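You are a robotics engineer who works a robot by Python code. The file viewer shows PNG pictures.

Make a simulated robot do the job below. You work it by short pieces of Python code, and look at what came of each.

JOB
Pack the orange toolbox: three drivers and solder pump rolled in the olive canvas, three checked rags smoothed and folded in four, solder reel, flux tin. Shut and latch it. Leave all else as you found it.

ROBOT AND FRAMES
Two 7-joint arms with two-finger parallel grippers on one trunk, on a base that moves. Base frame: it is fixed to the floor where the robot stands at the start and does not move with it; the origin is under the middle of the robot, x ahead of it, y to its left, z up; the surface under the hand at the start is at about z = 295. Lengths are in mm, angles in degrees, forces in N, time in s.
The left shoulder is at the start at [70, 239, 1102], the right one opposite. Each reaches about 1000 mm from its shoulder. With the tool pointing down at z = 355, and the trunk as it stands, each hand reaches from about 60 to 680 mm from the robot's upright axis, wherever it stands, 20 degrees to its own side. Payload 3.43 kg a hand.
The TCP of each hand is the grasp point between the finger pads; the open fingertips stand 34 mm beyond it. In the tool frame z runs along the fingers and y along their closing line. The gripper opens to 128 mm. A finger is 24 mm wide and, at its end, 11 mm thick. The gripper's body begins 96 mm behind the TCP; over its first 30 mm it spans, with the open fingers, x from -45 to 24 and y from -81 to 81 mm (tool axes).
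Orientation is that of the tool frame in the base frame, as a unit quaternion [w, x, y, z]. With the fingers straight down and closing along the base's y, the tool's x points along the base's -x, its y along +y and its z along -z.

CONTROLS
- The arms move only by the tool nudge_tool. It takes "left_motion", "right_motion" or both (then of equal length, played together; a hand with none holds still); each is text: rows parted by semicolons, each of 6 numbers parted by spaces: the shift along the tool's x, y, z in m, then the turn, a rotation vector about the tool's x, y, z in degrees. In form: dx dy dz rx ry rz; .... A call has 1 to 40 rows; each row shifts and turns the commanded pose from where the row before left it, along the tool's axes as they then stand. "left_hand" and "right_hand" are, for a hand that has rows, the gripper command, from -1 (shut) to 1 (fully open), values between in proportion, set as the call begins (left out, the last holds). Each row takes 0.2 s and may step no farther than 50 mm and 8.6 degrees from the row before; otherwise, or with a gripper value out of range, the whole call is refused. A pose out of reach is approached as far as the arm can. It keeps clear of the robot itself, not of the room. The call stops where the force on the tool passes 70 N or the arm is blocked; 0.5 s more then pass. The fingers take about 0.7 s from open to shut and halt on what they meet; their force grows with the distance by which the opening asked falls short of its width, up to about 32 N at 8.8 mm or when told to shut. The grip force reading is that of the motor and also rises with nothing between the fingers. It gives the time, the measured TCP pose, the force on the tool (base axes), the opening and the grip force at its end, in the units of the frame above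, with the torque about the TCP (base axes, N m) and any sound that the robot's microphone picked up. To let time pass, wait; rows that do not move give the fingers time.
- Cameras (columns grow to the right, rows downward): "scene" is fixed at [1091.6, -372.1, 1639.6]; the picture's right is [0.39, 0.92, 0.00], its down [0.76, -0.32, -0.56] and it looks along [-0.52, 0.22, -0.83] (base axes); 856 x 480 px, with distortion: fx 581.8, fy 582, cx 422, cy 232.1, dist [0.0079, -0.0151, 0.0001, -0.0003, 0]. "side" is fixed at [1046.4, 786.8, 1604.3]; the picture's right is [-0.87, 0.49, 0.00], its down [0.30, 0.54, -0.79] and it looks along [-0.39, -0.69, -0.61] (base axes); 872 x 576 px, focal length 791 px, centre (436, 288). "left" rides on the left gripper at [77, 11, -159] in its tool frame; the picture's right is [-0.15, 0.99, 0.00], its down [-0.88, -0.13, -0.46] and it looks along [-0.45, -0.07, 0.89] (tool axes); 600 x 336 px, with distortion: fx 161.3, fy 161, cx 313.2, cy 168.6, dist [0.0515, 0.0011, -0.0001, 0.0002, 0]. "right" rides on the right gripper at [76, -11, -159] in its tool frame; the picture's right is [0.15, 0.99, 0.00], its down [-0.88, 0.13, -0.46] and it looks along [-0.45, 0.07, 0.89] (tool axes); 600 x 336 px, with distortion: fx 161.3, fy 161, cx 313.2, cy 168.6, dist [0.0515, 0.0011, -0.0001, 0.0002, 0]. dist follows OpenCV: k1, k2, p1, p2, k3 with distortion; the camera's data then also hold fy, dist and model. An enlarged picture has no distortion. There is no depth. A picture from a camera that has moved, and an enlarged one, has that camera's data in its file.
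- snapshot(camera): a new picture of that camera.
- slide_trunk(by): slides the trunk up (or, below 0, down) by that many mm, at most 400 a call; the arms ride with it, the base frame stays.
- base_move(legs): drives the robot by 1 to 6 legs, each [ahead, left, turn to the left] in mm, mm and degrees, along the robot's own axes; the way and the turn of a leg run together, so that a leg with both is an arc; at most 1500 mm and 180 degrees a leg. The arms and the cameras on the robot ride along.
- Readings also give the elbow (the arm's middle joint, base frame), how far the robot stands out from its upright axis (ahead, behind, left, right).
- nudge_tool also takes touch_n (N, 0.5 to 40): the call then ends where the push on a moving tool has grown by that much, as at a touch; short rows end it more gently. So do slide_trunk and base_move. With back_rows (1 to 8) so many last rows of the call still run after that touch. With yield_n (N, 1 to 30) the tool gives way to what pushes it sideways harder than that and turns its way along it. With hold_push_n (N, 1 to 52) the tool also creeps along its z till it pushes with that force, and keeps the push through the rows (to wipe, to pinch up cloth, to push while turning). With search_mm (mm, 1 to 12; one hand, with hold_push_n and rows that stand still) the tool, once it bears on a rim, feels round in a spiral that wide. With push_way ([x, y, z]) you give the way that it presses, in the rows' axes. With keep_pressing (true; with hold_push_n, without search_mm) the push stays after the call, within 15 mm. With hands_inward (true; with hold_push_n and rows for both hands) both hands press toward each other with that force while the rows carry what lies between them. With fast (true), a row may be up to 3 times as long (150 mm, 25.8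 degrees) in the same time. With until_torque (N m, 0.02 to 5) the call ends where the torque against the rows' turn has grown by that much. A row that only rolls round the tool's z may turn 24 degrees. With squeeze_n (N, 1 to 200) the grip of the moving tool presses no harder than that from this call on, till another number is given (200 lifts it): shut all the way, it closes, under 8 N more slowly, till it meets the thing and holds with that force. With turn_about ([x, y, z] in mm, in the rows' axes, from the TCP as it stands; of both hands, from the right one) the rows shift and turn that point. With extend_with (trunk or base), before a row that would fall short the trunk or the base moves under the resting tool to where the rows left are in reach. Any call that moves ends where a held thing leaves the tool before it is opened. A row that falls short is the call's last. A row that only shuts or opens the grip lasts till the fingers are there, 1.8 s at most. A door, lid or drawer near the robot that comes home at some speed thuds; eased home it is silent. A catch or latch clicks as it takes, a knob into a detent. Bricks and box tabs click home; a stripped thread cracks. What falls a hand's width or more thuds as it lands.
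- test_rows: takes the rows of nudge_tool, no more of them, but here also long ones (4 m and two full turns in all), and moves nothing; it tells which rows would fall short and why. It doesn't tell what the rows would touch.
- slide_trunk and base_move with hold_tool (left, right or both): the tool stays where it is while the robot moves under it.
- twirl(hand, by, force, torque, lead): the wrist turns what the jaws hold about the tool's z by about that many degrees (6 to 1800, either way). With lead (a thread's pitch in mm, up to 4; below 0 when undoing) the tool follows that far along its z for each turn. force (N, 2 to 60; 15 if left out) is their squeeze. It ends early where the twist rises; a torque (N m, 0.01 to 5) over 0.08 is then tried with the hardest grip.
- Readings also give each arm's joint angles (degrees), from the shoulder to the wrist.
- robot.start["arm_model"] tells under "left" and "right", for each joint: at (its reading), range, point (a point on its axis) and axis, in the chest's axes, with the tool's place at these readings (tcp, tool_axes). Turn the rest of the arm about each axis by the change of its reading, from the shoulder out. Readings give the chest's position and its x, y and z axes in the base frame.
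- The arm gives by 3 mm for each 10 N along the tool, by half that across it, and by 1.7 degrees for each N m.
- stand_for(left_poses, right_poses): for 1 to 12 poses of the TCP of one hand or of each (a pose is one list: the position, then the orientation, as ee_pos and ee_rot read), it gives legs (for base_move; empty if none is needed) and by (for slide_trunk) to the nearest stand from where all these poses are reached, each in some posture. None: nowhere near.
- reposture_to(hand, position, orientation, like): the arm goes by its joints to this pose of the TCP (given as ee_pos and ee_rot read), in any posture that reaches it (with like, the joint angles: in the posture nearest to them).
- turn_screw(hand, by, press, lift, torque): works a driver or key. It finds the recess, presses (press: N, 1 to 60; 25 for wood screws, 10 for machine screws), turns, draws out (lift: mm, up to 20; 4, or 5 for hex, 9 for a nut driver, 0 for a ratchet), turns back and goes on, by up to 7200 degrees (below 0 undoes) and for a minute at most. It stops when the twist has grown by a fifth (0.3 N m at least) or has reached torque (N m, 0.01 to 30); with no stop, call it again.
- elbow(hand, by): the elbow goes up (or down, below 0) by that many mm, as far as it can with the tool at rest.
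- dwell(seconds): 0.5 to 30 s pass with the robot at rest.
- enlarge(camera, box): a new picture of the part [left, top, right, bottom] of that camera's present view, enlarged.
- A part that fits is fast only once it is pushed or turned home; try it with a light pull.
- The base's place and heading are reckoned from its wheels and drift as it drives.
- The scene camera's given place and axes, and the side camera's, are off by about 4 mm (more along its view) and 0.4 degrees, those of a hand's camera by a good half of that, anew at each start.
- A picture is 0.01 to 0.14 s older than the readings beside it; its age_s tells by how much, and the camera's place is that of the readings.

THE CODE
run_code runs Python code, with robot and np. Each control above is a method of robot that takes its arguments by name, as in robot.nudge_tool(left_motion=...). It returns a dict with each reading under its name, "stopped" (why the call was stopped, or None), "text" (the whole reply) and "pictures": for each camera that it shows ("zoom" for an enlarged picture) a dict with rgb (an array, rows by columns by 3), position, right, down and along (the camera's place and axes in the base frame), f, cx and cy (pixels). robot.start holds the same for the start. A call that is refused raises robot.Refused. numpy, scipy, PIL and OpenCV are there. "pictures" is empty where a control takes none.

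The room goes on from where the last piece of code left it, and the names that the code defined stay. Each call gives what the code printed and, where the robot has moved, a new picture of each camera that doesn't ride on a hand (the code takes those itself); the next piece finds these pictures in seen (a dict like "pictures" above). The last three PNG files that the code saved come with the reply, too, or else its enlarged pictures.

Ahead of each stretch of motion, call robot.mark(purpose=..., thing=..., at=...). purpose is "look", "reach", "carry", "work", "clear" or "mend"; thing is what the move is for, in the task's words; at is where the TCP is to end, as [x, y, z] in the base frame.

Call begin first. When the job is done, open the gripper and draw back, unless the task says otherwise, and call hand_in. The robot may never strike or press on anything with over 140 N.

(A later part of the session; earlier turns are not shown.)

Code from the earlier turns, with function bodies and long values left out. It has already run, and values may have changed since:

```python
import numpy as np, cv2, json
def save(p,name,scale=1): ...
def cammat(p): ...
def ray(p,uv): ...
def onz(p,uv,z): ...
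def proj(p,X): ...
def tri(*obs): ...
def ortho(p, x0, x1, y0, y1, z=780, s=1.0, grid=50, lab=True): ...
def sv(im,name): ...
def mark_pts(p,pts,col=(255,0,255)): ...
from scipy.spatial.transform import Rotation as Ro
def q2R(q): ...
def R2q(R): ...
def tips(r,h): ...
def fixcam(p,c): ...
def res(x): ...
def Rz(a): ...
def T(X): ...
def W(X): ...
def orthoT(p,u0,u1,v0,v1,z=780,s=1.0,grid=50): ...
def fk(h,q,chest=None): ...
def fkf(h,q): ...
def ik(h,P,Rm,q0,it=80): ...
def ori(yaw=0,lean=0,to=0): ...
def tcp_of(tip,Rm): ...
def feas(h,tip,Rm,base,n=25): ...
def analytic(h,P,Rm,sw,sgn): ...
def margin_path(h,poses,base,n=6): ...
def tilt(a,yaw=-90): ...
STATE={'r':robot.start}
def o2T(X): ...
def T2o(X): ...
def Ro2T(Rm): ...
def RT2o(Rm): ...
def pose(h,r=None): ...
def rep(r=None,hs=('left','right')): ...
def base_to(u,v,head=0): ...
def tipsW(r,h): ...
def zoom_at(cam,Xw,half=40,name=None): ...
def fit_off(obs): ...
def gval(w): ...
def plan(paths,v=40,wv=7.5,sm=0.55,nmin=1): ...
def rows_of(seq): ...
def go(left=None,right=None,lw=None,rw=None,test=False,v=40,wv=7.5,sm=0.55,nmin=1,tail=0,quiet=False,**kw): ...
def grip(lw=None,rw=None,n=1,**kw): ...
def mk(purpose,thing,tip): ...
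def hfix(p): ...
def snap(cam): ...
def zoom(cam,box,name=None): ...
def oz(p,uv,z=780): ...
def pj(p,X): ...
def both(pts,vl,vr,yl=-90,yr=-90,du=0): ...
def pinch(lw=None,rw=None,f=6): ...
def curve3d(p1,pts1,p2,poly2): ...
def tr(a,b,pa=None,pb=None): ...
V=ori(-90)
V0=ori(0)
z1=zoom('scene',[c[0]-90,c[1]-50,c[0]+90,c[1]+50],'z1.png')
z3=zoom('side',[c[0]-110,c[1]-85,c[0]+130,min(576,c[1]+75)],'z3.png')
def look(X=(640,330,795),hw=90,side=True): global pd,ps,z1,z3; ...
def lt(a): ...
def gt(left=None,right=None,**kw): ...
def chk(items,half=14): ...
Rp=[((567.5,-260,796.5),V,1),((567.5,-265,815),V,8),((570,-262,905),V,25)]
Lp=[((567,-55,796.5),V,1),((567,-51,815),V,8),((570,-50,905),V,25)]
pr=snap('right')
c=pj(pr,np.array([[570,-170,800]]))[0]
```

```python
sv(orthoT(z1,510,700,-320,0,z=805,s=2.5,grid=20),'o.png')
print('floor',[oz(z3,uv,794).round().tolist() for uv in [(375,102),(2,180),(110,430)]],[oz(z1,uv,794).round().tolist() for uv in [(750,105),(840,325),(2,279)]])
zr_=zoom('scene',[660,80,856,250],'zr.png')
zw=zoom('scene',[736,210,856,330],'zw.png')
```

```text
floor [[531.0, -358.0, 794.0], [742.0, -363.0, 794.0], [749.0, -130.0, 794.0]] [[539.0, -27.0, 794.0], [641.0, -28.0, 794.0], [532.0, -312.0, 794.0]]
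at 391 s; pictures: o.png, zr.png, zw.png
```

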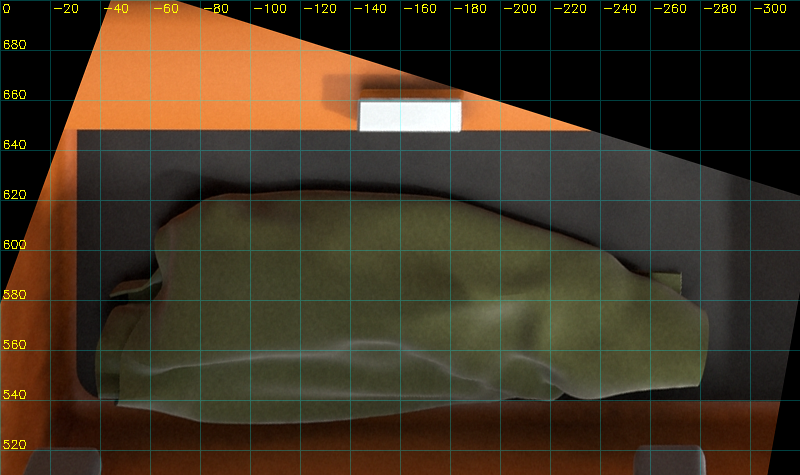

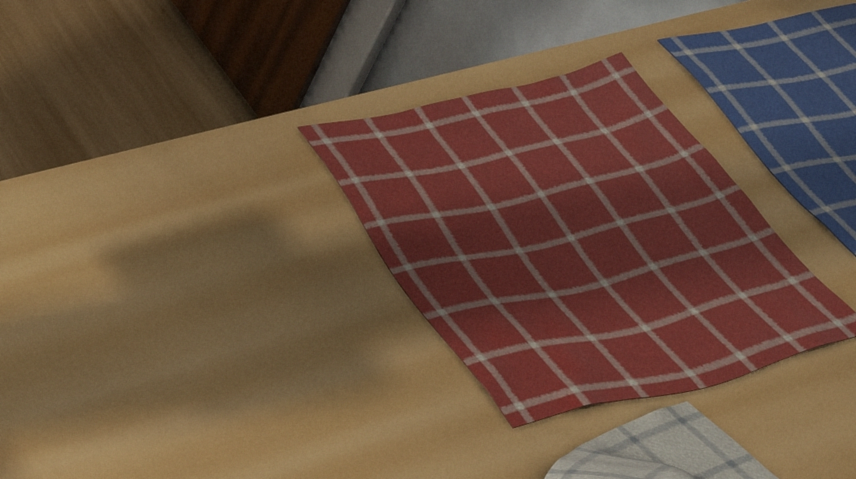

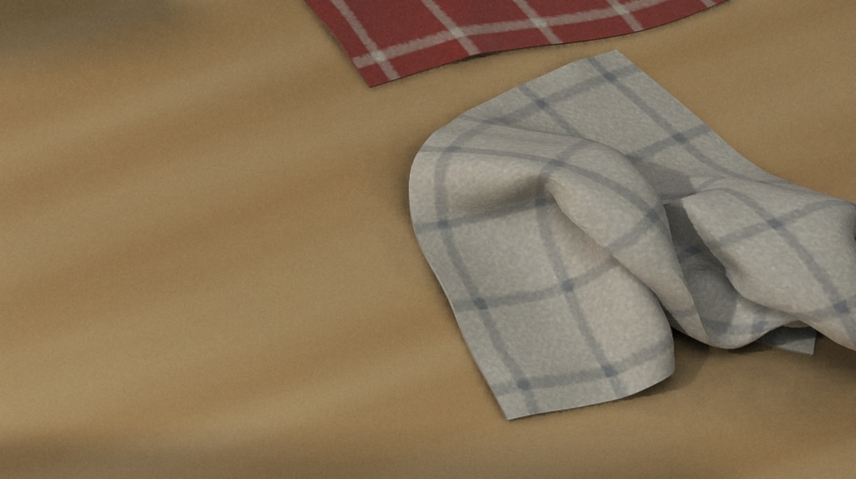

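```python
print([oz(zr_,uv,781).round().tolist() for uv in [(299,127),(623,53),(514,428),(856,336),(856,315),(658,40),(856,250)]])
mk('reach','red checked rag',(600,724,782))
legs=base_to(85,430);print(legs)
r=robot.base_move(legs=legs);STATE['r']=r;print(r['stopped'],r['robot x, y, heading']);rep()
CK=chk([('scene','left'),('scene','right'),('side','right')])
```

```text
[[461.0, 471.0, 781.0], [466.0, 741.0, 781.0], [734.0, 462.0, 781.0], [738.0, 718.0, 781.0], [723.0, 730.0, 781.0], [462.0, 775.0, 781.0], [677.0, 770.0, 781.0]]
[[1.1, 480.3, -0.44]]
None [131.3, 408.1, -5.7]
t 393.6 stopped None
  left tip [570.4 426.2 903. ] z [-0.0, -0.0, -1.0] w 24.1 gf 0.0 F [ 0.4 -0.3 -0.3] q [107, 17, -98, 114, 104, -80, 4] elb [ 557.  760. 1223.]
  right tip [569.3 213.4 903. ] z [-0.01, -0.0, -1.0] w 25.6 gf 0.0 F [-0.5  1.2 -0.3] q [95, 48, -84, 126, -81, 96, -11] elb [ 472. -110. 1134.]
scene left [[277.0, 200.0], [225.0, 134.0], [461.0, 155.0], [408.0, 90.0], [395.0, 347.0], [449.0, 415.0], [580.0, 301.0], [636.0, 368.0]]
scene right [[276.0, 192.0], [232.0, 121.0], [473.0, 143.0], [427.0, 73.0], [381.0, 359.0], [428.0, 433.0], [580.0, 309.0], [627.0, 382.0]]
side right [[519.0, 162.0], [636.0, 127.0], [655.0, 341.0], [774.0, 304.0], [243.0, 246.0], [124.0, 283.0], [377.0, 428.0], [255.0, 466.0]]
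at 394 s; pictures: scene, side, c1.png, c2.png, c3.png
```

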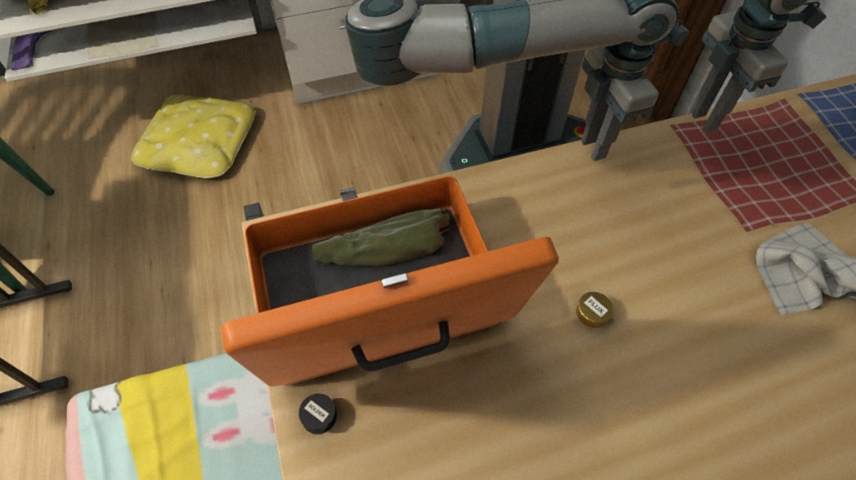

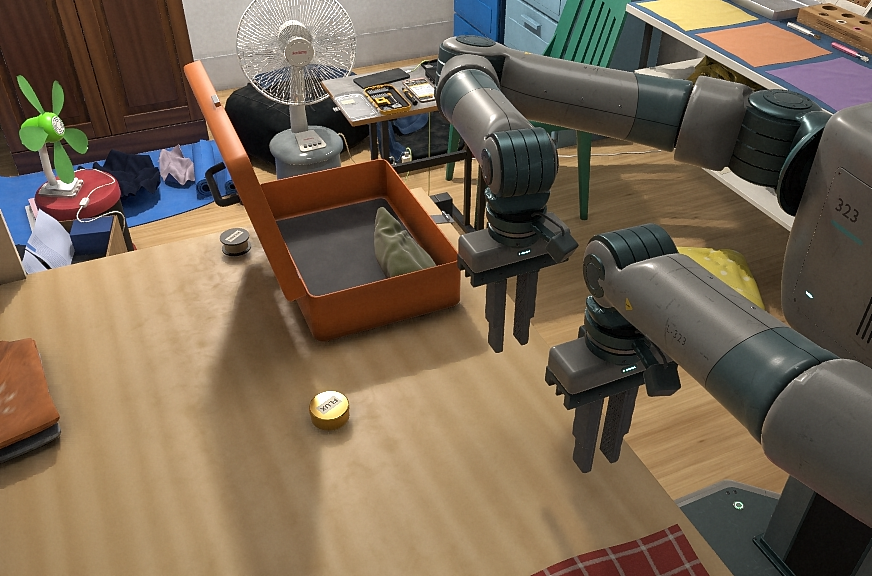

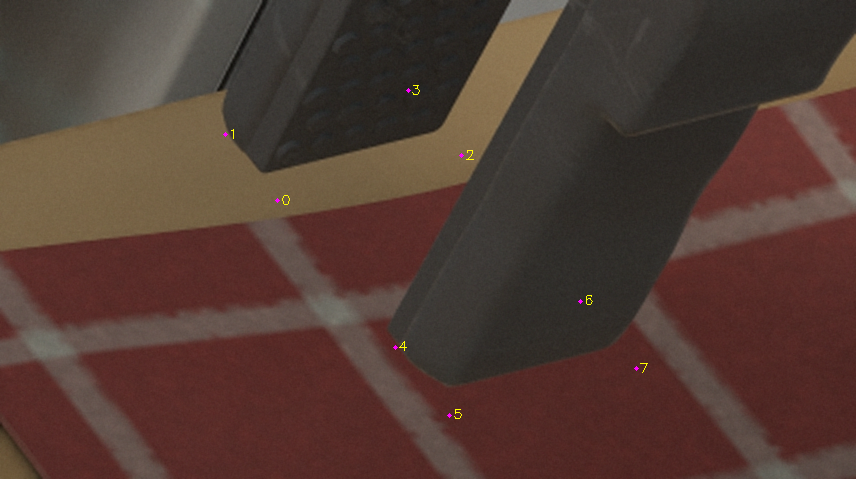

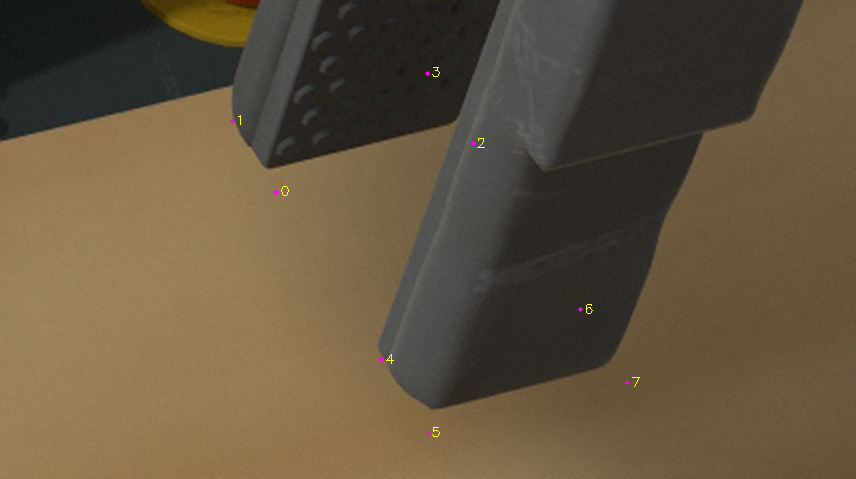

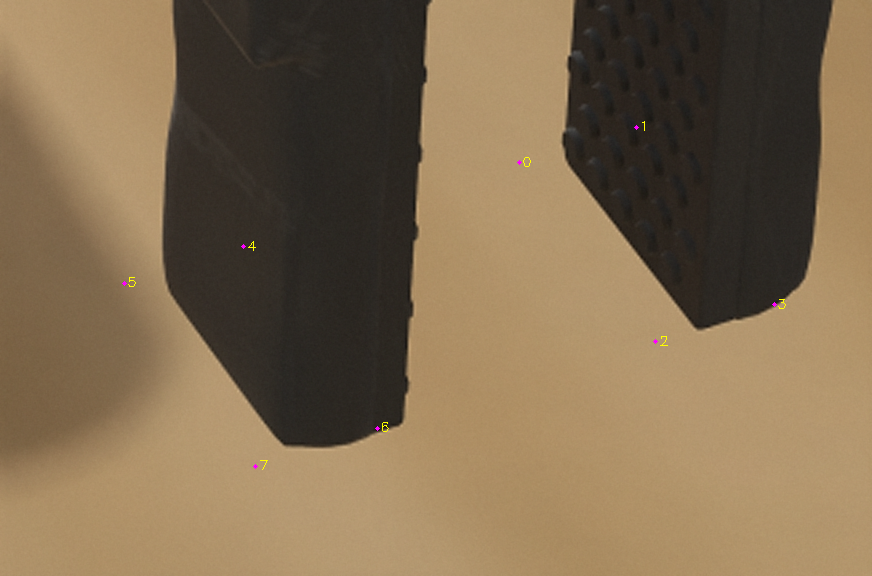

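```python
r=STATE['r'];tl=tips(r,'left');tr_=tips(r,'right')
fit_off([(CK[0],tl[0],(263,173)),(CK[0],tl[2],(441,130)),(CK[1],tr_[0],(268,168)),(CK[1],tr_[2],(456,122)),(CK[2],tr_[0],(567,160)),(CK[2],tr_[2],(698,330)),(CK[2],tr_[6],(404,424))])
rep()
pl=snap('left');c=pj(pl,np.array([[700,650,781]]))[0];print(c)
zl=zoom('left',[200,0,520,180],'zl.png')
sv(orthoT(zl,430,950,380,900,z=781,s=1.7,grid=50),'o.png')
```

```text
[-2.44, -0.35, 0.33] [-0.3  0.2  0.3 -0.1 -0.3  0.1  0.6 -0.2 -0.8 -0.5 -0.2  0.2  1.1 -0.3]
t 393.6 stopped None
  left tip [566.2 426.6 903. ] z [-0.0, -0.0, -1.0] w 24.1 gf 0.0 F [ 0.4 -0.3 -0.3] q [107, 17, -98, 114, 104, -80, 4] elb [ 552.  760. 1223.]
  right tip [565.9 213.9 903. ] z [-0.01, -0.0, -1.0] w 25.6 gf 0.0 F [-0.5  1.2 -0.3] q [95, 48, -84, 126, -81, 96, -11] elb [ 470. -110. 1134.]
[402.1 -87.7]
at 394 s; pictures: zl.png, o.png
```

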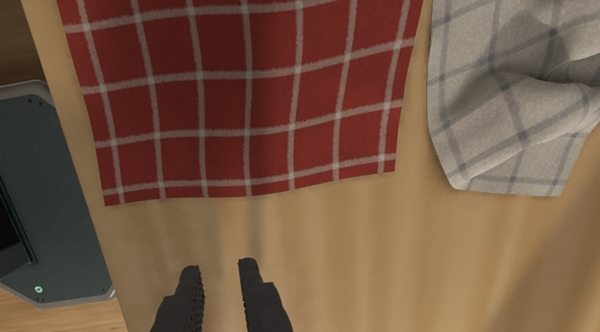

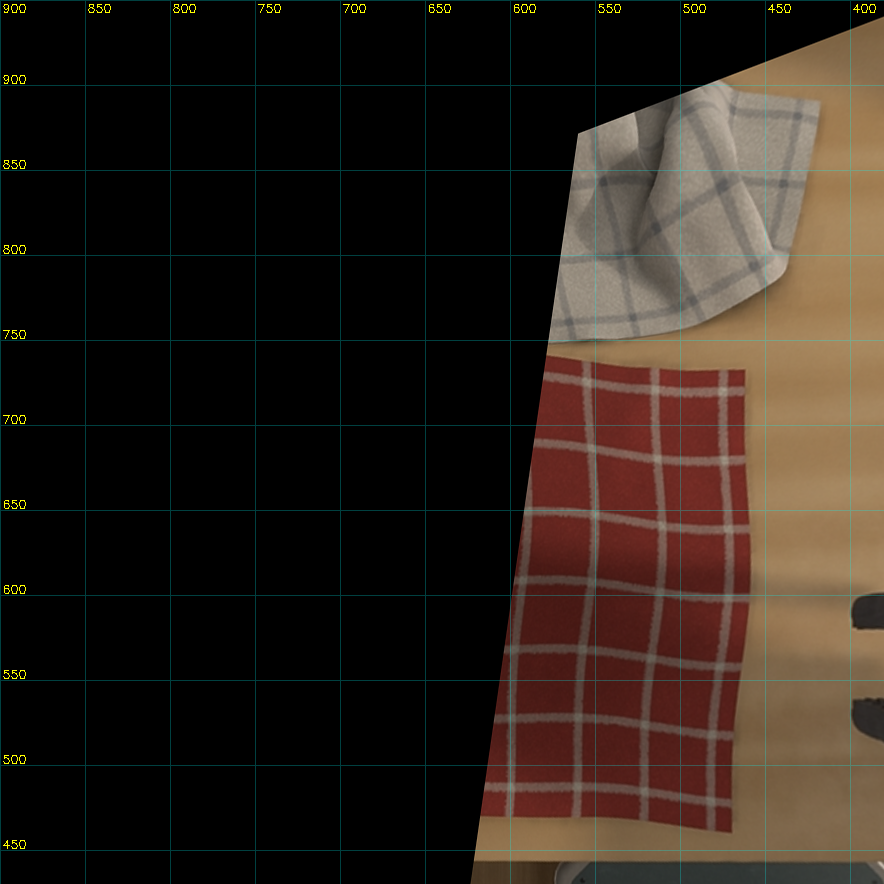

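```python
Lp=[((680,610,880),V,30),((716,718,825),V,25)]
Rp=[((505,480,880),V,45),((488,727,825),V,35)]
r=gt(left=Lp,right=Rp,lw=28,rw=28)
pl=snap('left');pr=snap('right')
save(pl,'pl.png')
zl=zoom('left',[230,80,400,200],'zl.png');zr=zoom('right',[230,80,400,200],'zr.png')
```

```text
NOT RUN: right hand would fall short: row 17 (row 17: joint 2 at its end (1 is at the shoulder); short by 5.0 mm and 0.0 degrees; no clear posture reaches the last pose from here; it does with the base 71.0 mm ahead and 71.0 to the left and the trunk moved by 150.0; it does with the tool turned by [19.0, -23.0, 0.0] degrees about the base axes; with extend_with the robot looks for a place from which the rows are in reach)
Traceback (most recent call last):
  File "code131", line 3, in <module>
    r=gt(left=Lp,right=Rp,lw=28,rw=28)
  File "code117", line 6, in gt
    print('NOT RUN:',t);raise RuntimeError('reach')
                        ^^^^^^^^^^^^^^^^^^^^^^^^^^^
RuntimeError: reach
at 394 s; pictures: scene, side
```

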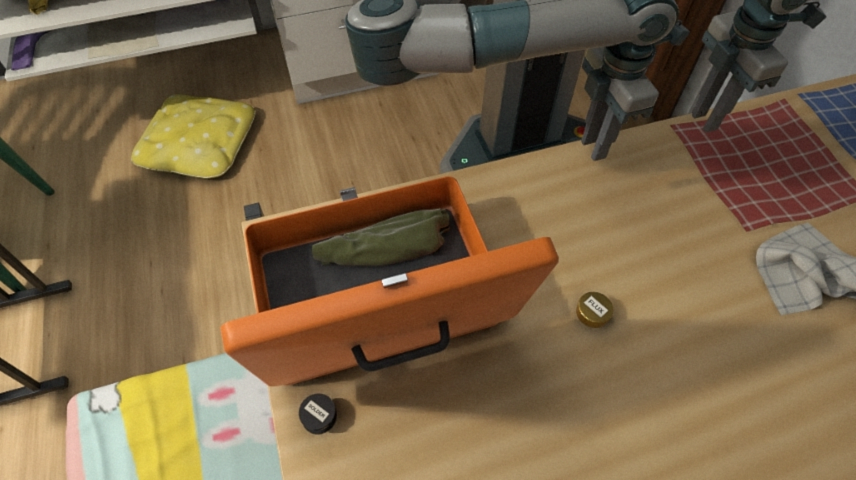

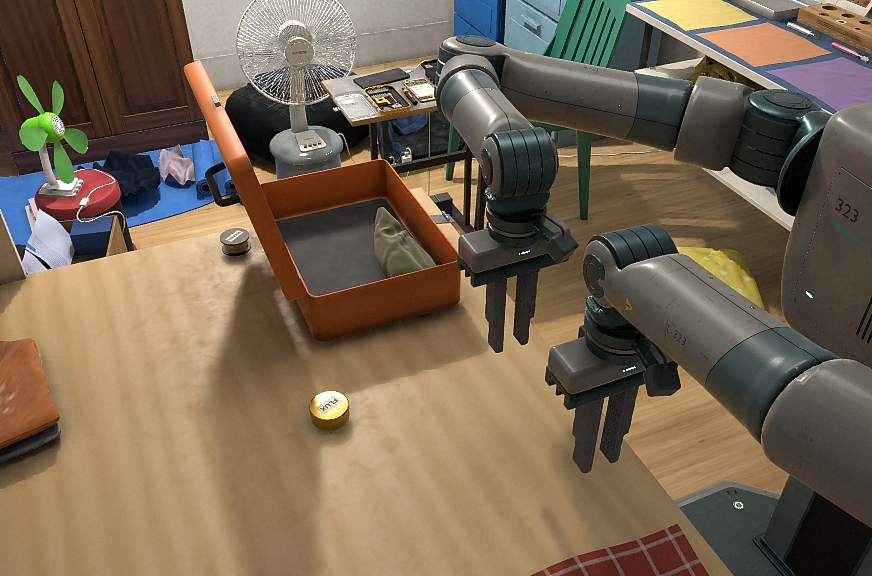

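```python
print(STATE['r']['chest position'],o2T(STATE['r']['chest position']))
def B(v,z=1104,u=85): return np.array([u+3,v,z])
for b in (100,):
    for u,z,R,nm in [(485,782,ori(-90,13,270),'R strip pinch')]:
        print(nm,[(v,m) for v,m in zip(range(300,560,20),margin_path('right',[(np.array([u,v,z]),R) for v in range(300,560,20)],B(b)))])
    for u,z,R in [(640,930,ori(-90,13,90)),(750,1060,ori(-90,13,90)),(750,805,Ro.from_rotvec([0,-0.26,0]).as_matrix()@ori(-90,13,90))]:
        vs=list(range(-260,-40,20));print('L box',u,z,list(zip(vs,margin_path('left',[(np.array([u,v,z]),R) for v in vs],B(b)))))
```

```text
[136.6, 410.4, 1103.5] [  88.   422.4 1103.5]
R strip pinch [(300, 19), (320, 17), (340, 14), (360, 12), (380, 9), (400, 7), (420, 4), (440, 1), (460, -99), (480, -99), (500, -99), (520, -99), (540, -99)]
L box 640 930 [(-260, -99), (-240, -99), (-220, 2), (-200, 6), (-180, 9), (-160, 12), (-140, 15), (-120, 18), (-100, 20), (-80, 23), (-60, 26)]
L box 750 1060 [(-260, -99), (-240, -99), (-220, -99), (-200, -99), (-180, -99), (-160, -99), (-140, 0), (-120, 6), (-100, 10), (-80, 13), (-60, 17)]
L box 750 805 [(-260, -99), (-240, -99), (-220, 0), (-200, 4), (-180, 7), (-160, 10), (-140, 13), (-120, 16), (-100, 19), (-80, 22), (-60, 24)]
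at 394 s; pictures: none, as the robot has not moved
```

```python
def tst(left=None,right=None):
    rows={}
    for h,P in (('left',left),('right',right)):
        if P is None: continue
        p,Rm=pose(h);seq=[(p-34*Rm[:,2],Rm)]
        for w in P: seq.append((np.array(w[0],float)-34*w[1][:,2],w[1]))
        rr=[]
        for (a,Ra),(b,Rb) in zip(seq,seq[1:]):
            d=Ra.T@(b-a)/1000;rv=np.degrees(Ro.from_matrix(Ra.T@Rb).as_rotvec());rr.append(' '.join('%.5f'%x for x in np.r_[d,rv]))
        rows[h+'_motion']='; '.join(rr)
    print(robot.test_rows(**rows)['text'])
def Vl(a): return ori(-90,a,90)
def pair(pts,un,uf,near='left',dvn=0):
    N=[((un,p[0]+dvn,p[1]),Vl(p[2]))+tuple(p[3:]) for p in pts];F=[((uf,p[0],p[1]),Vl(p[2]))+tuple(p[3:]) for p in pts]
    return dict(left=N,right=F) if near=='left' else dict(left=F,right=N)
pts=[(480,830,0),(480,782,0),(470,900,0),(380,1045,5),(45,1045,24),(120,960,18),(205,885,10),(150,845,15),(85,785,18)]
tst(**pair(pts,490,704))
```

```text
every row is in reach
at 394 s; pictures: scene, side
```

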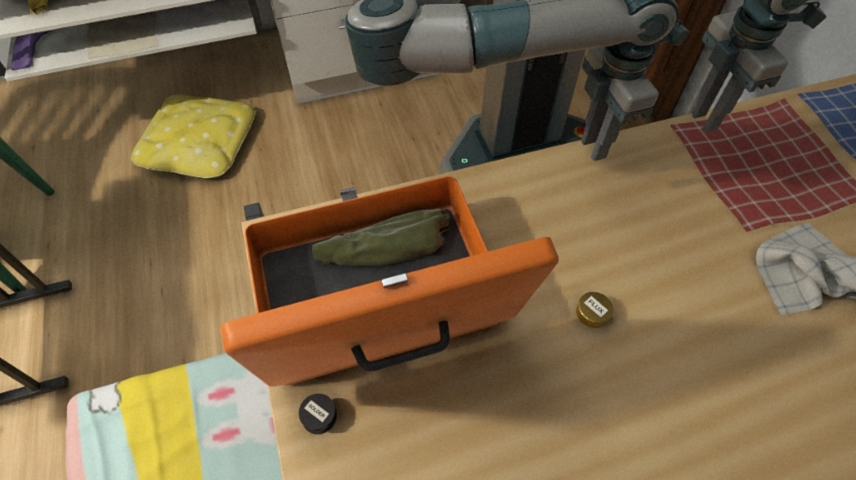

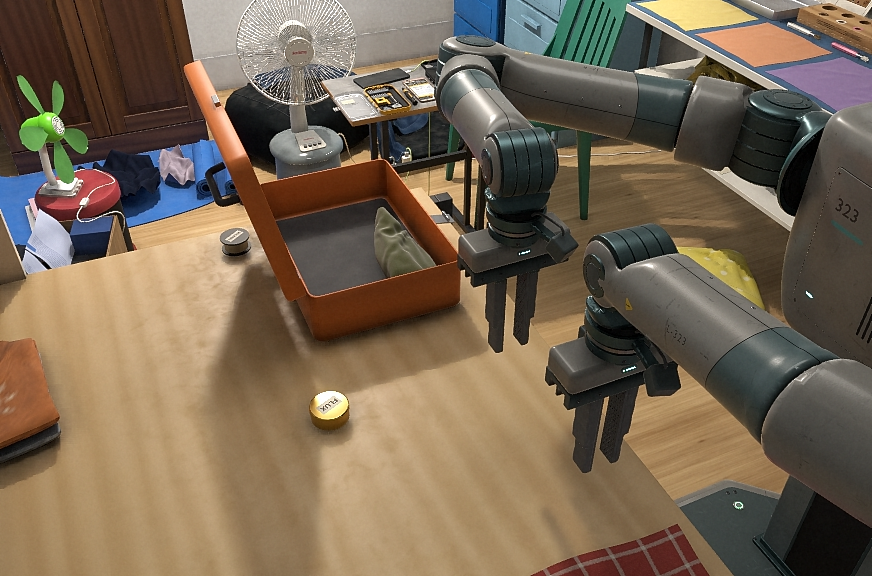

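```python
mk('reach','red checked rag',(597,480,781))
Lp=[((497,478,865),V,25),((483,483.5,815),V,22),((483,483.5,782.2),V,7)]
Rp=[((690,350,870),V,40),((711,475,815),V,30),((711,475,782.2),V,7)]
r=gt(left=Lp,right=Rp,lw=28,rw=28)
def rowT(h,d):
    Rm=pose(h)[1];x=Rm.T@np.array(d,float)/1000;return '%.5f %.5f %.5f 0 0 0'%tuple(x)
def gather(dl,dr,f=4):
    z='0 0 0 0 0 0'
    STATE['r']=robot.nudge_tool(left_motion='; '.join([z,z,rowT('left',np.array(dl)/2),rowT('left',np.array(dl)/2)]),right_motion='; '.join([z,z,rowT('right',np.array(dr)/2),rowT('right',np.array(dr)/2)]),hold_push_n=f);rep()
    return grip(lw=0,rw=0,n=2,hold_push_n=f)
r=gather((8,0,0),(-8,0,0))
look((597,500,790),110,side=False)
pl=snap('left');pr=snap('right')
zl=zoom('left',[230,60,400,200],'zl.png');zr=zoom('right',[230,60,400,200],'zr.png')
```

```text
["left joints allow a turn about the tool's z of: [190.0, -150.0]", "right joints allow a turn about the tool's z of: [190.0, -150.0]"]
t 397.3 stopped None
  left tip [482.9 481.6 783. ] z [-0.0, 0.0, -1.0] w 28.1 gf 0.1 F [ 1.2 -0.5  0.3] q [98, 22, -108, 133, 85, -75, 20] elb [ 557.  795. 1150.]
  right tip [711.4 473.  782.1] z [-0.0, -0.0, -1.0] w 28.8 gf 0.0 F [-0.6  0.3  0.3] q [85, 8, -91, 81, -94, 88, -16] elb [ 583.  158. 1070.]
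t 398.8 stopped None
  left tip [490.  481.6 781.6] z [-0.0, 0.0, -1.0] w 28.1 gf 0.0 F [-0.8 -0.5  4.9] q [98, 22, -108, 131, 85, -74, 18] elb [ 556.  797. 1148.]
  right tip [703.6 473.1 781.6] z [-0.0, 0.0, -1.0] w 28.3 gf 0.1 F [1.3 1.3 4.2] q [85, 8, -91, 83, -95, 88, -15] elb [ 583.  155. 1069.]
["left joints allow a turn about the tool's z of: [190.0, -150.0]", "right joints allow a turn about the tool's z of: [190.0, -150.0]"]
t 404.2 stopped None
  left tip [490.5 481.7 781.6] z [-0.0, 0.0, -1.0] w 1.3 gf 0.5 F [-0.7 -1.2  4.5] q [98, 22, -108, 131, 85, -74, 18] elb [ 556.  798. 1147.]
  right tip [703.  473.  781.6] z [-0.0, 0.0, -1.0] w 0.0 gf 1.0 F [0.3 1.3 4.7] q [85, 8, -91, 83, -95, 88, -14] elb [ 583.  154. 1069.]
at 404 s; pictures: scene, side, z1.png, zl.png, zr.png
```

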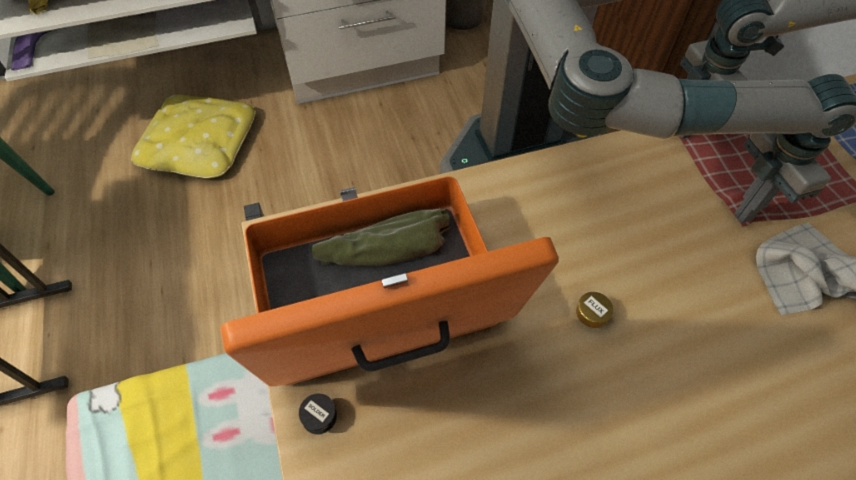

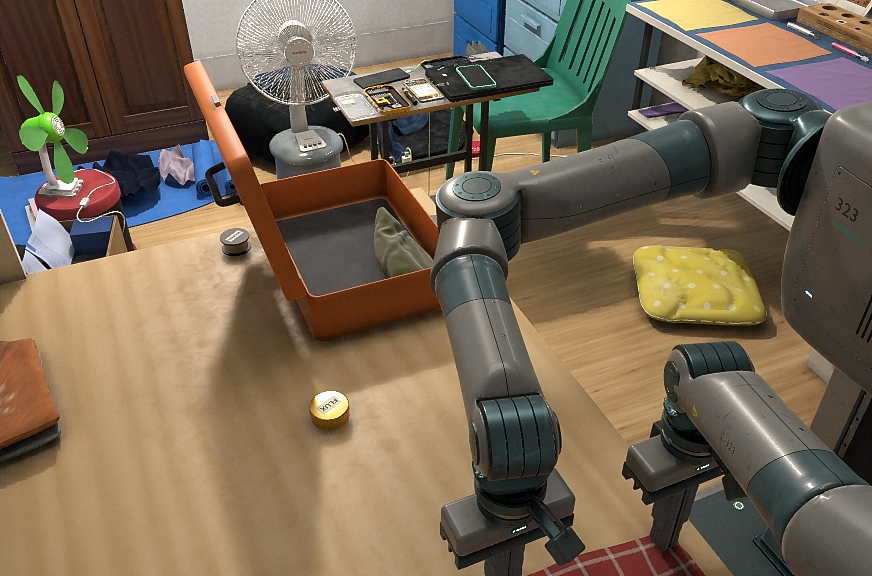

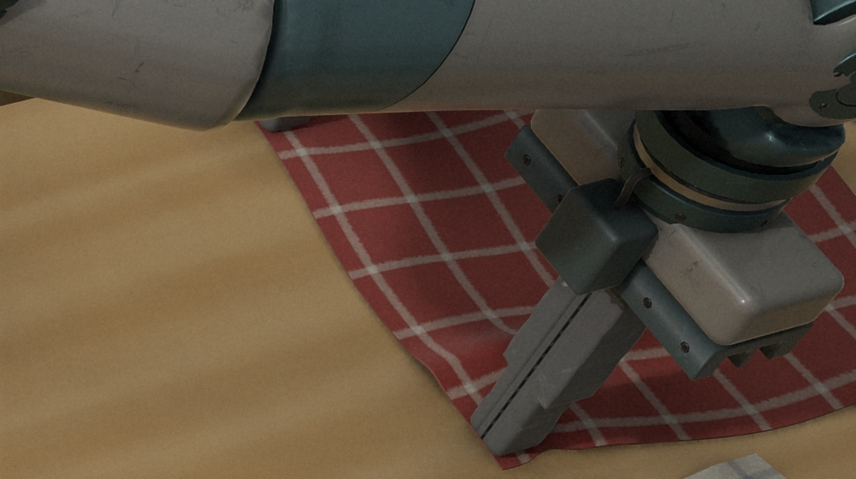

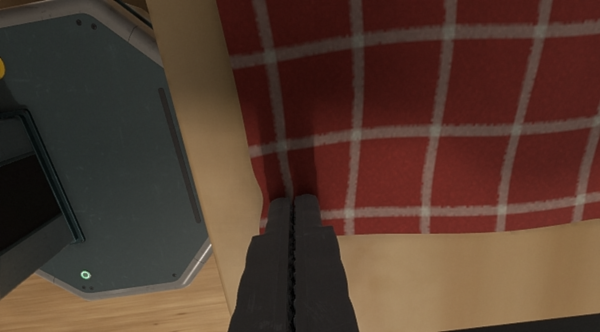

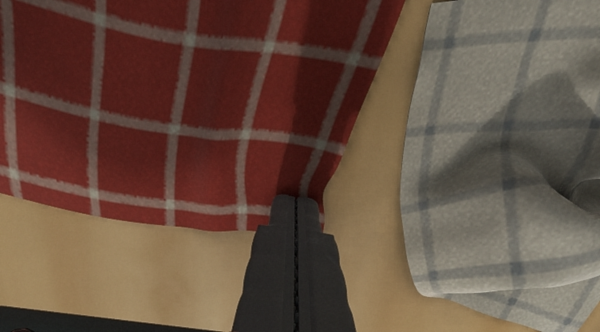

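```python
print(r['text'])
r=grip(lw=0,rw=0,n=1)
```

```text
time: 404.2
left_ee_pos: [543.3, 424.8, 815.6]
left_ee_rot: [-0.002, 0.745, 0.667, -0.001]
left_wrist_force: [-0.8, -1.1, 4.5]
left_mean force: [-0.6, -0.99, 4.11]
left_torque: [0.16, 0.01, -0.01]
left_gripper_width: 1.3
left_finger_force: 0.5
left_joint angles: [97.5, 22.5, -107.8, 131.3, 85.4, -74.4, 18.0]
left_elbow: [643.0, 732.0, 1147.0]
right_ee_pos: [753.4, 392.6, 815.6]
right_ee_rot: [-0.001, 0.745, 0.667, 0.001]
right_wrist_force: [0.4, 1.3, 4.7]
right_mean force: [0.49, 1.14, 4.52]
right_torque: [-0.16, -0.11, 0.0]
right_gripper_width: 0.0
right_finger_force: 1.0
right_joint angles: [85.3, 8.3, -90.8, 83.2, -94.6, 87.7, -14.5]
right_elbow: [599.0, 89.0, 1069.0]
left joints allow a turn about the tool's z of: [190.0, -150.0]
right joints allow a turn about the tool's z of: [190.0, -150.0]
trunk travel left (down, up): [-584.0, 356.0]
robot x, y, heading: [131.2, 408.3, -5.7]
stands out: [680.0, 300.0, 450.0, 330.0]
chest position: [136.0, 408.1, 1103.9]
chest axes: [[0.9947, -0.1027, -0.0037], [0.1027, 0.9947, -0.0004], [0.0038, 0.0, 1.0]]
["left joints allow a turn about the tool's z of: [190.0, -150.0]", "right joints allow a turn about the tool's z of: [190.0, -150.0]"]
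t 404.5 stopped None
  left tip [490.4 481.7 781.6] z [-0.01, 0.0, -1.0] w 1.3 gf 0.5 F [-0.5 -1.   4.4] q [98, 22, -108, 131, 85, -74, 18] elb [ 556.  798. 1147.]
  right tip [703.  473.  781.6] z [-0.0, 0.0, -1.0] w 0.0 gf 1.7 F [0.3 1.3 3.9] q [85, 8, -91, 83, -95, 88, -14] elb [ 583.  154. 1069.]
at 405 s; pictures: scene, side
```

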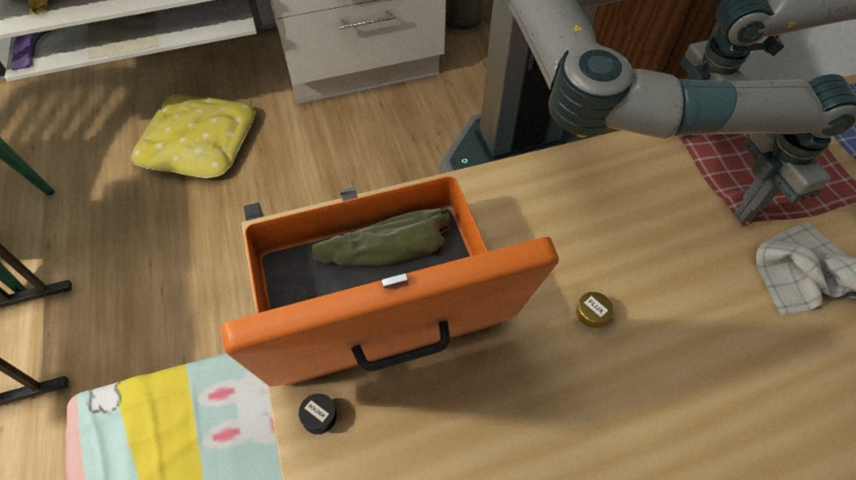

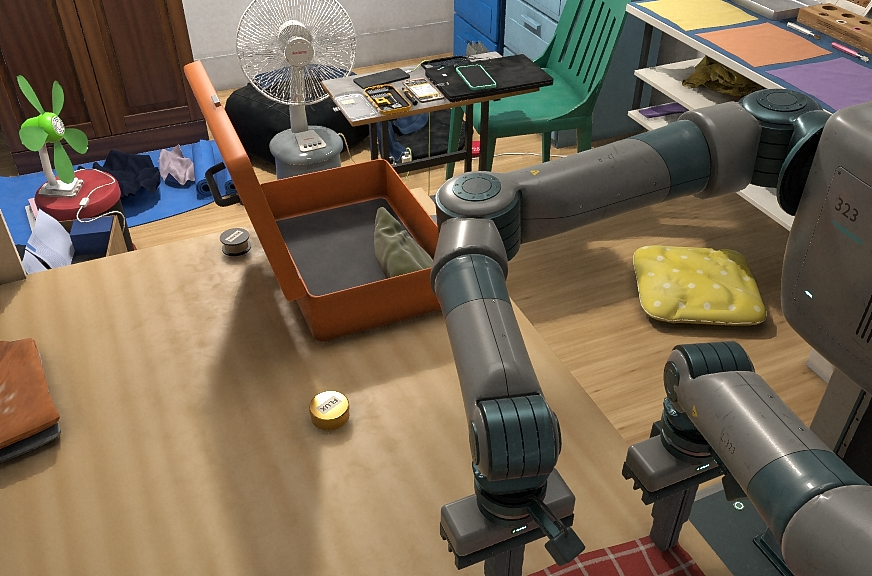

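```python
za=zoom_at('scene',W(np.array([[703,473,785]])),16,'za.png')
zl=zoom('left',[290,130,350,175],'zl.png');zr=zoom('right',[290,130,350,175],'zr.png')
```

```text
at 405 s; pictures: za.png, zl.png, zr.png
```

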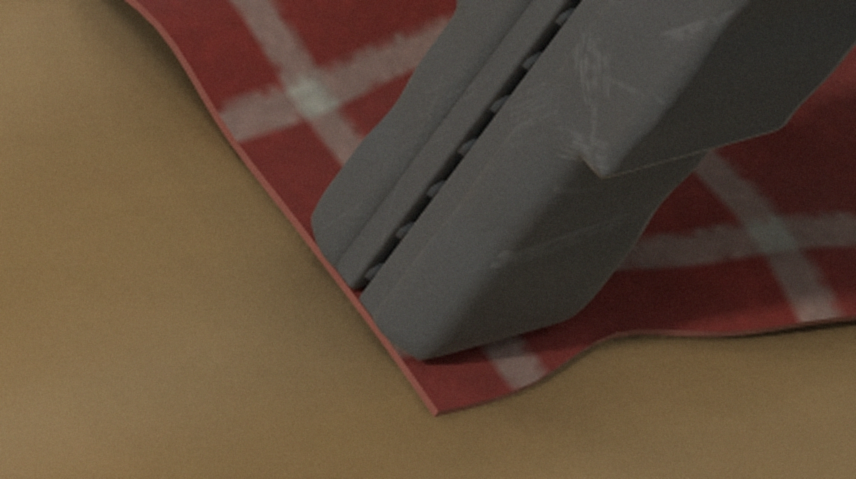

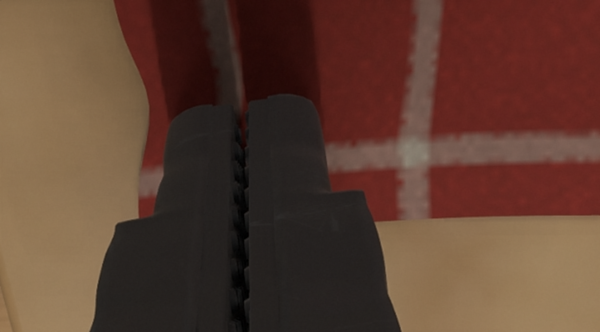

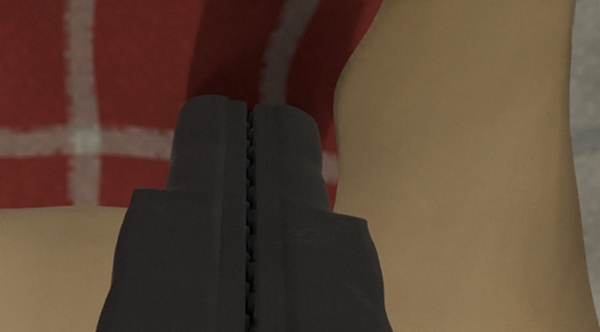

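```python
for nm,uv in [('corner',(437,412)),('line x',(307,98)),('line at edge',(228,122)),('col line at far edge',(525,378)),('2nd col cross',(778,237)),('2nd col edge',(820,315))]: print(nm,oz(za,uv,781))
print('before',[oz(zr_,uv,781).round(1).tolist() for uv in [(514,428),(517,405),(482,357),(578,393),(547,345)]])
```

```text
corner [721.5 461.8 781. ]
line x [676.3 474.3 781. ]
line at edge [676.5 463.  781. ]
col line at far edge [720.3 474.7 781. ]
2nd col cross [711.5 516.3 781. ]
2nd col edge [723. 514. 781.]
before [[733.7, 461.9, 781.0], [718.9, 474.3, 781.0], [679.3, 475.4, 781.0], [722.5, 517.0, 781.0], [683.5, 521.4, 781.0]]
at 405 s; pictures: none, as the robot has not moved
```

```python
mk('mend','red checked rag',(597,496,781))
l0=pose('left')[0];r0=pose('right')[0]
Lp=[(l0+[0,0,10],V,5),((484,500,805),V0,10)]
Rp=[(r0+[0,0,10],V,5),((712,492,805),V0,10)]
r=gt(left=Lp,right=Rp,lw=12,rw=12)
pl=snap('left');pr=snap('right')
zl=zoom('left',[210,40,420,210],'zl.png');zr=zoom('right',[210,40,420,210],'zr.png')
a=orthoT(zl,440,560,430,560,z=781,s=3.5,grid=20);b=orthoT(zr,640,760,430,560,z=781,s=3.5,grid=20);sv(np.hstack([a,b]),'o.png')
```

```text
["left joints allow a turn about the tool's z of: [280.0, -60.0]", "right joints allow a turn about the tool's z of: [280.0, -60.0]"]
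t 408.1 stopped None
  left tip [484.2 500.7 803.5] z [0.0, 0.0, -1.0] w 12.2 gf 0.0 F [-1.6 -3.  -1. ] q [98, 26, -105, 135, 87, -77, 108] elb [ 546.  822. 1153.]
  right tip [711.9 491.9 802.9] z [-0.0, -0.0, -1.0] w 12.0 gf 0.1 F [-1.2  0.9 -1. ] q [88, 5, -91, 79, -92, 88, -106] elb [ 585.  176. 1087.]
at 408 s; pictures: scene, side, zl.png, zr.png, o.png
```

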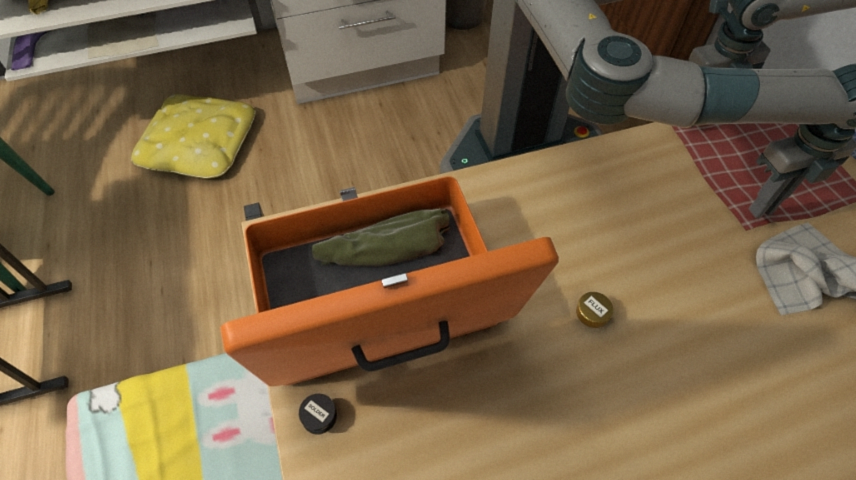

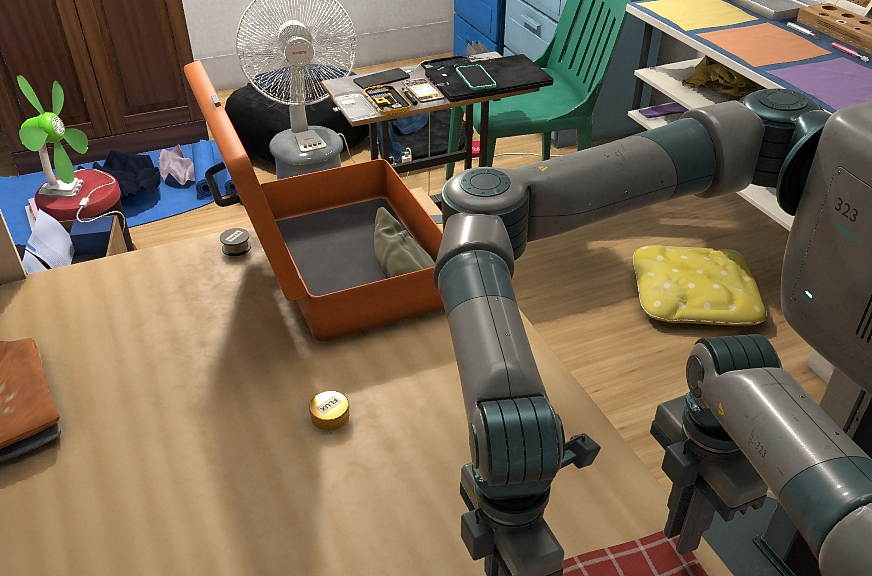

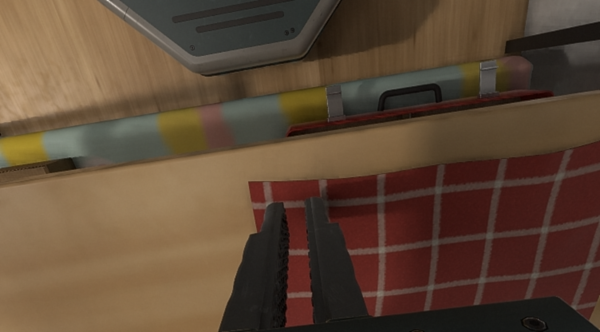

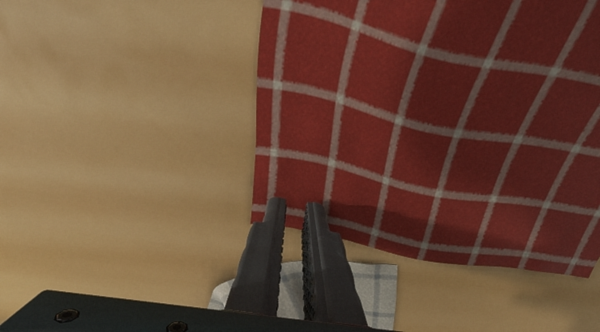

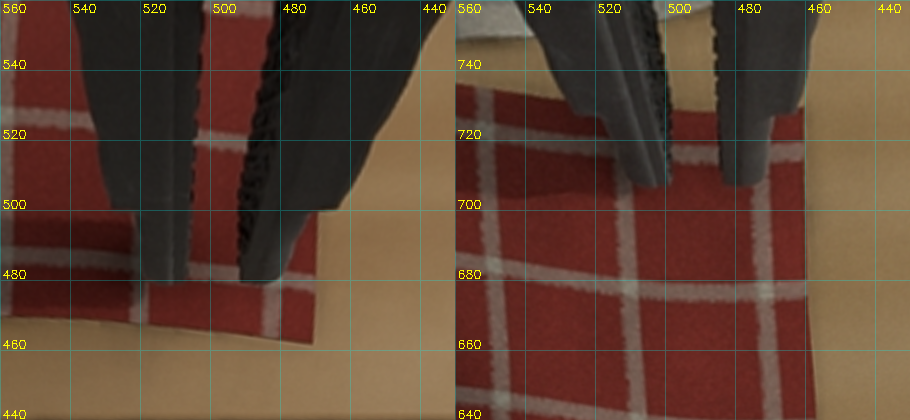

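```python
Lp=[((480,501,790),V0,7),((480,501,782),V0,4)]
Rp=[((715,492,790),V0,7),((715,492,782),V0,4)]
r=gt(left=Lp,right=Rp,lw=46,rw=46)
r=pinch(1,1,8)
pl=snap('left');pr=snap('right')
zl=zoom('left',[260,100,380,190],'zl.png');zr=zoom('right',[260,70,380,190],'zr.png')
za=zoom_at('scene',W(np.array([[690,492,785]])),30,'za.png')
```

```text
["left joints allow a turn about the tool's z of: [280.0, -60.0]", "right joints allow a turn about the tool's z of: [280.0, -60.0]"]
t 409.9 stopped None
  left tip [480.4 500.2 782.1] z [0.0, -0.0, -1.0] w 46.2 gf 0.0 F [-1.5 -2.8 -0.3] q [96, 26, -106, 135, 84, -77, 109] elb [ 549.  819. 1136.]
  right tip [715.3 492.3 782. ] z [0.01, 0.0, -1.0] w 46.0 gf 0.1 F [-1.2  1.8  0.9] q [86, 5, -92, 78, -94, 86, -106] elb [ 584.  177. 1075.]
t 410.5 stopped None
  left tip [480.4 500.2 781.5] z [0.0, 0.0, -1.0] w 46.2 gf 0.1 F [-0.3 -2.2  8.6] q [96, 26, -106, 135, 84, -77, 109] elb [ 549.  819. 1135.]
  right tip [715.1 492.3 781.5] z [0.01, 0.0, -1.0] w 46.0 gf 0.2 F [0.  1.6 7.8] q [86, 5, -92, 78, -94, 86, -106] elb [ 584.  177. 1075.]
["left joints allow a turn about the tool's z of: [280.0, -60.0]", "right joints allow a turn about the tool's z of: [280.0, -60.0]"]
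t 415.9 stopped None
  left tip [480.1 500.5 781.5] z [0.01, 0.0, -1.0] w 9.9 gf 32.2 F [-2.3 -2.7  8.3] q [96, 26, -106, 135, 83, -77, 109] elb [ 549.  819. 1135.]
  right tip [715.3 492.6 781.6] z [0.01, 0.0, -1.0] w 7.8 gf 5.3 F [-1.7  0.9  8. ] q [86, 5, -92, 78, -94, 86, -106] elb [ 584.  178. 1075.]
at 416 s; pictures: scene, side, zl.png, zr.png, za.png
```

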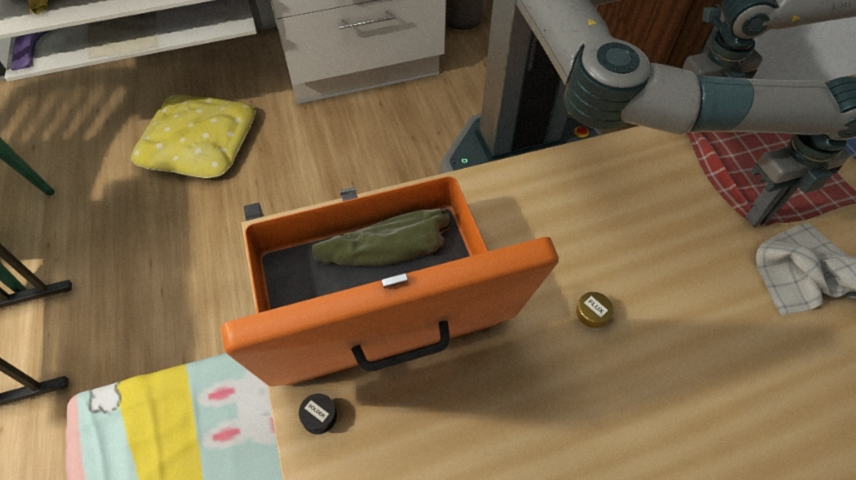

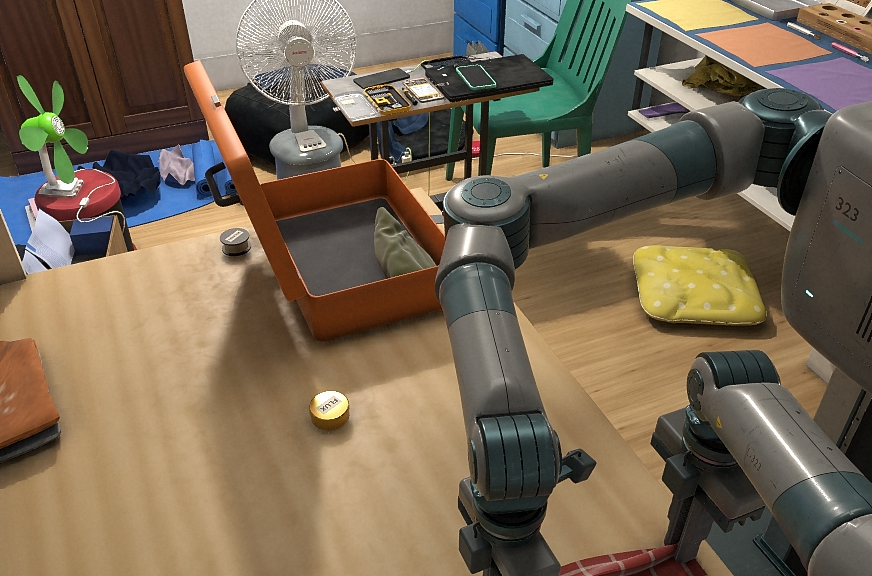

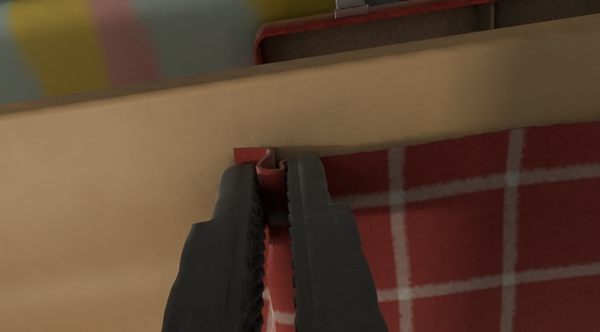

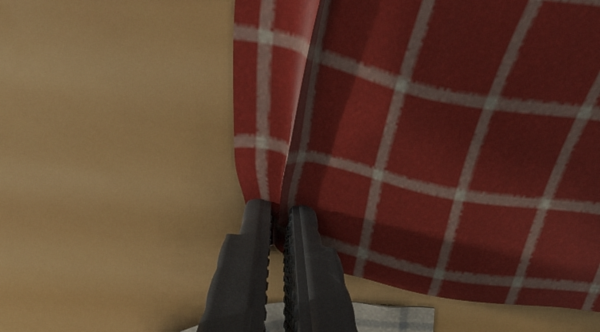

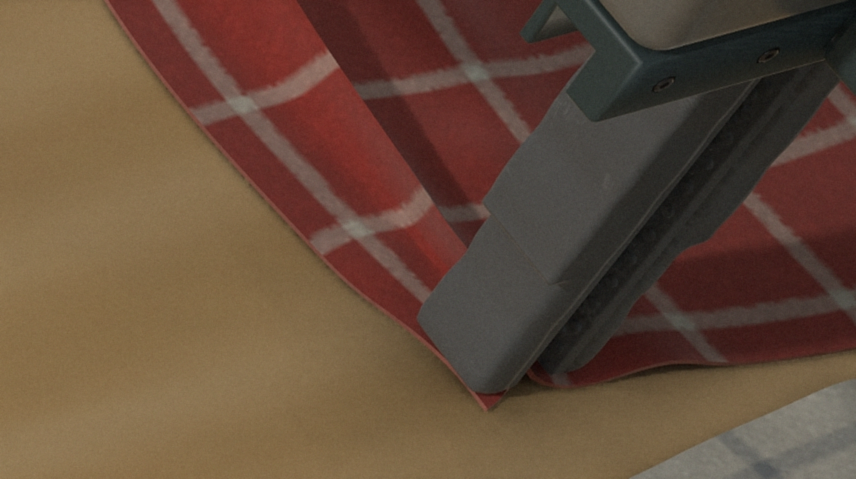

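```python
r=grip(rw=3.5,n=1)
r=grip(rw=0,n=1)
```

```text
["right joints allow a turn about the tool's z of: [280.0, -60.0]", 'stopped in row 1 (right hand): the held thing left the tool; the commanded pose is now the measured one']
t 417.5 stopped stopped in row 1 (right hand): the held thing left the tool; the commanded pose is now the measured one
  right tip [715.3 492.9 781.9] z [0.0, 0.0, -1.0] w 3.1 gf 1.3 F [-1.4  0.9  1.6] q [86, 5, -92, 78, -94, 87, -106] elb [ 584.  179. 1075.]
["right joints allow a turn about the tool's z of: [280.0, -60.0]"]
t 418.7 stopped None
  right tip [715.1 491.7 782. ] z [0.0, 0.0, -1.0] w 2.3 gf 31.9 F [-1.8  2.1  1.2] q [86, 5, -92, 78, -93, 87, -106] elb [ 584.  177. 1075.]
at 419 s; pictures: scene, side
```

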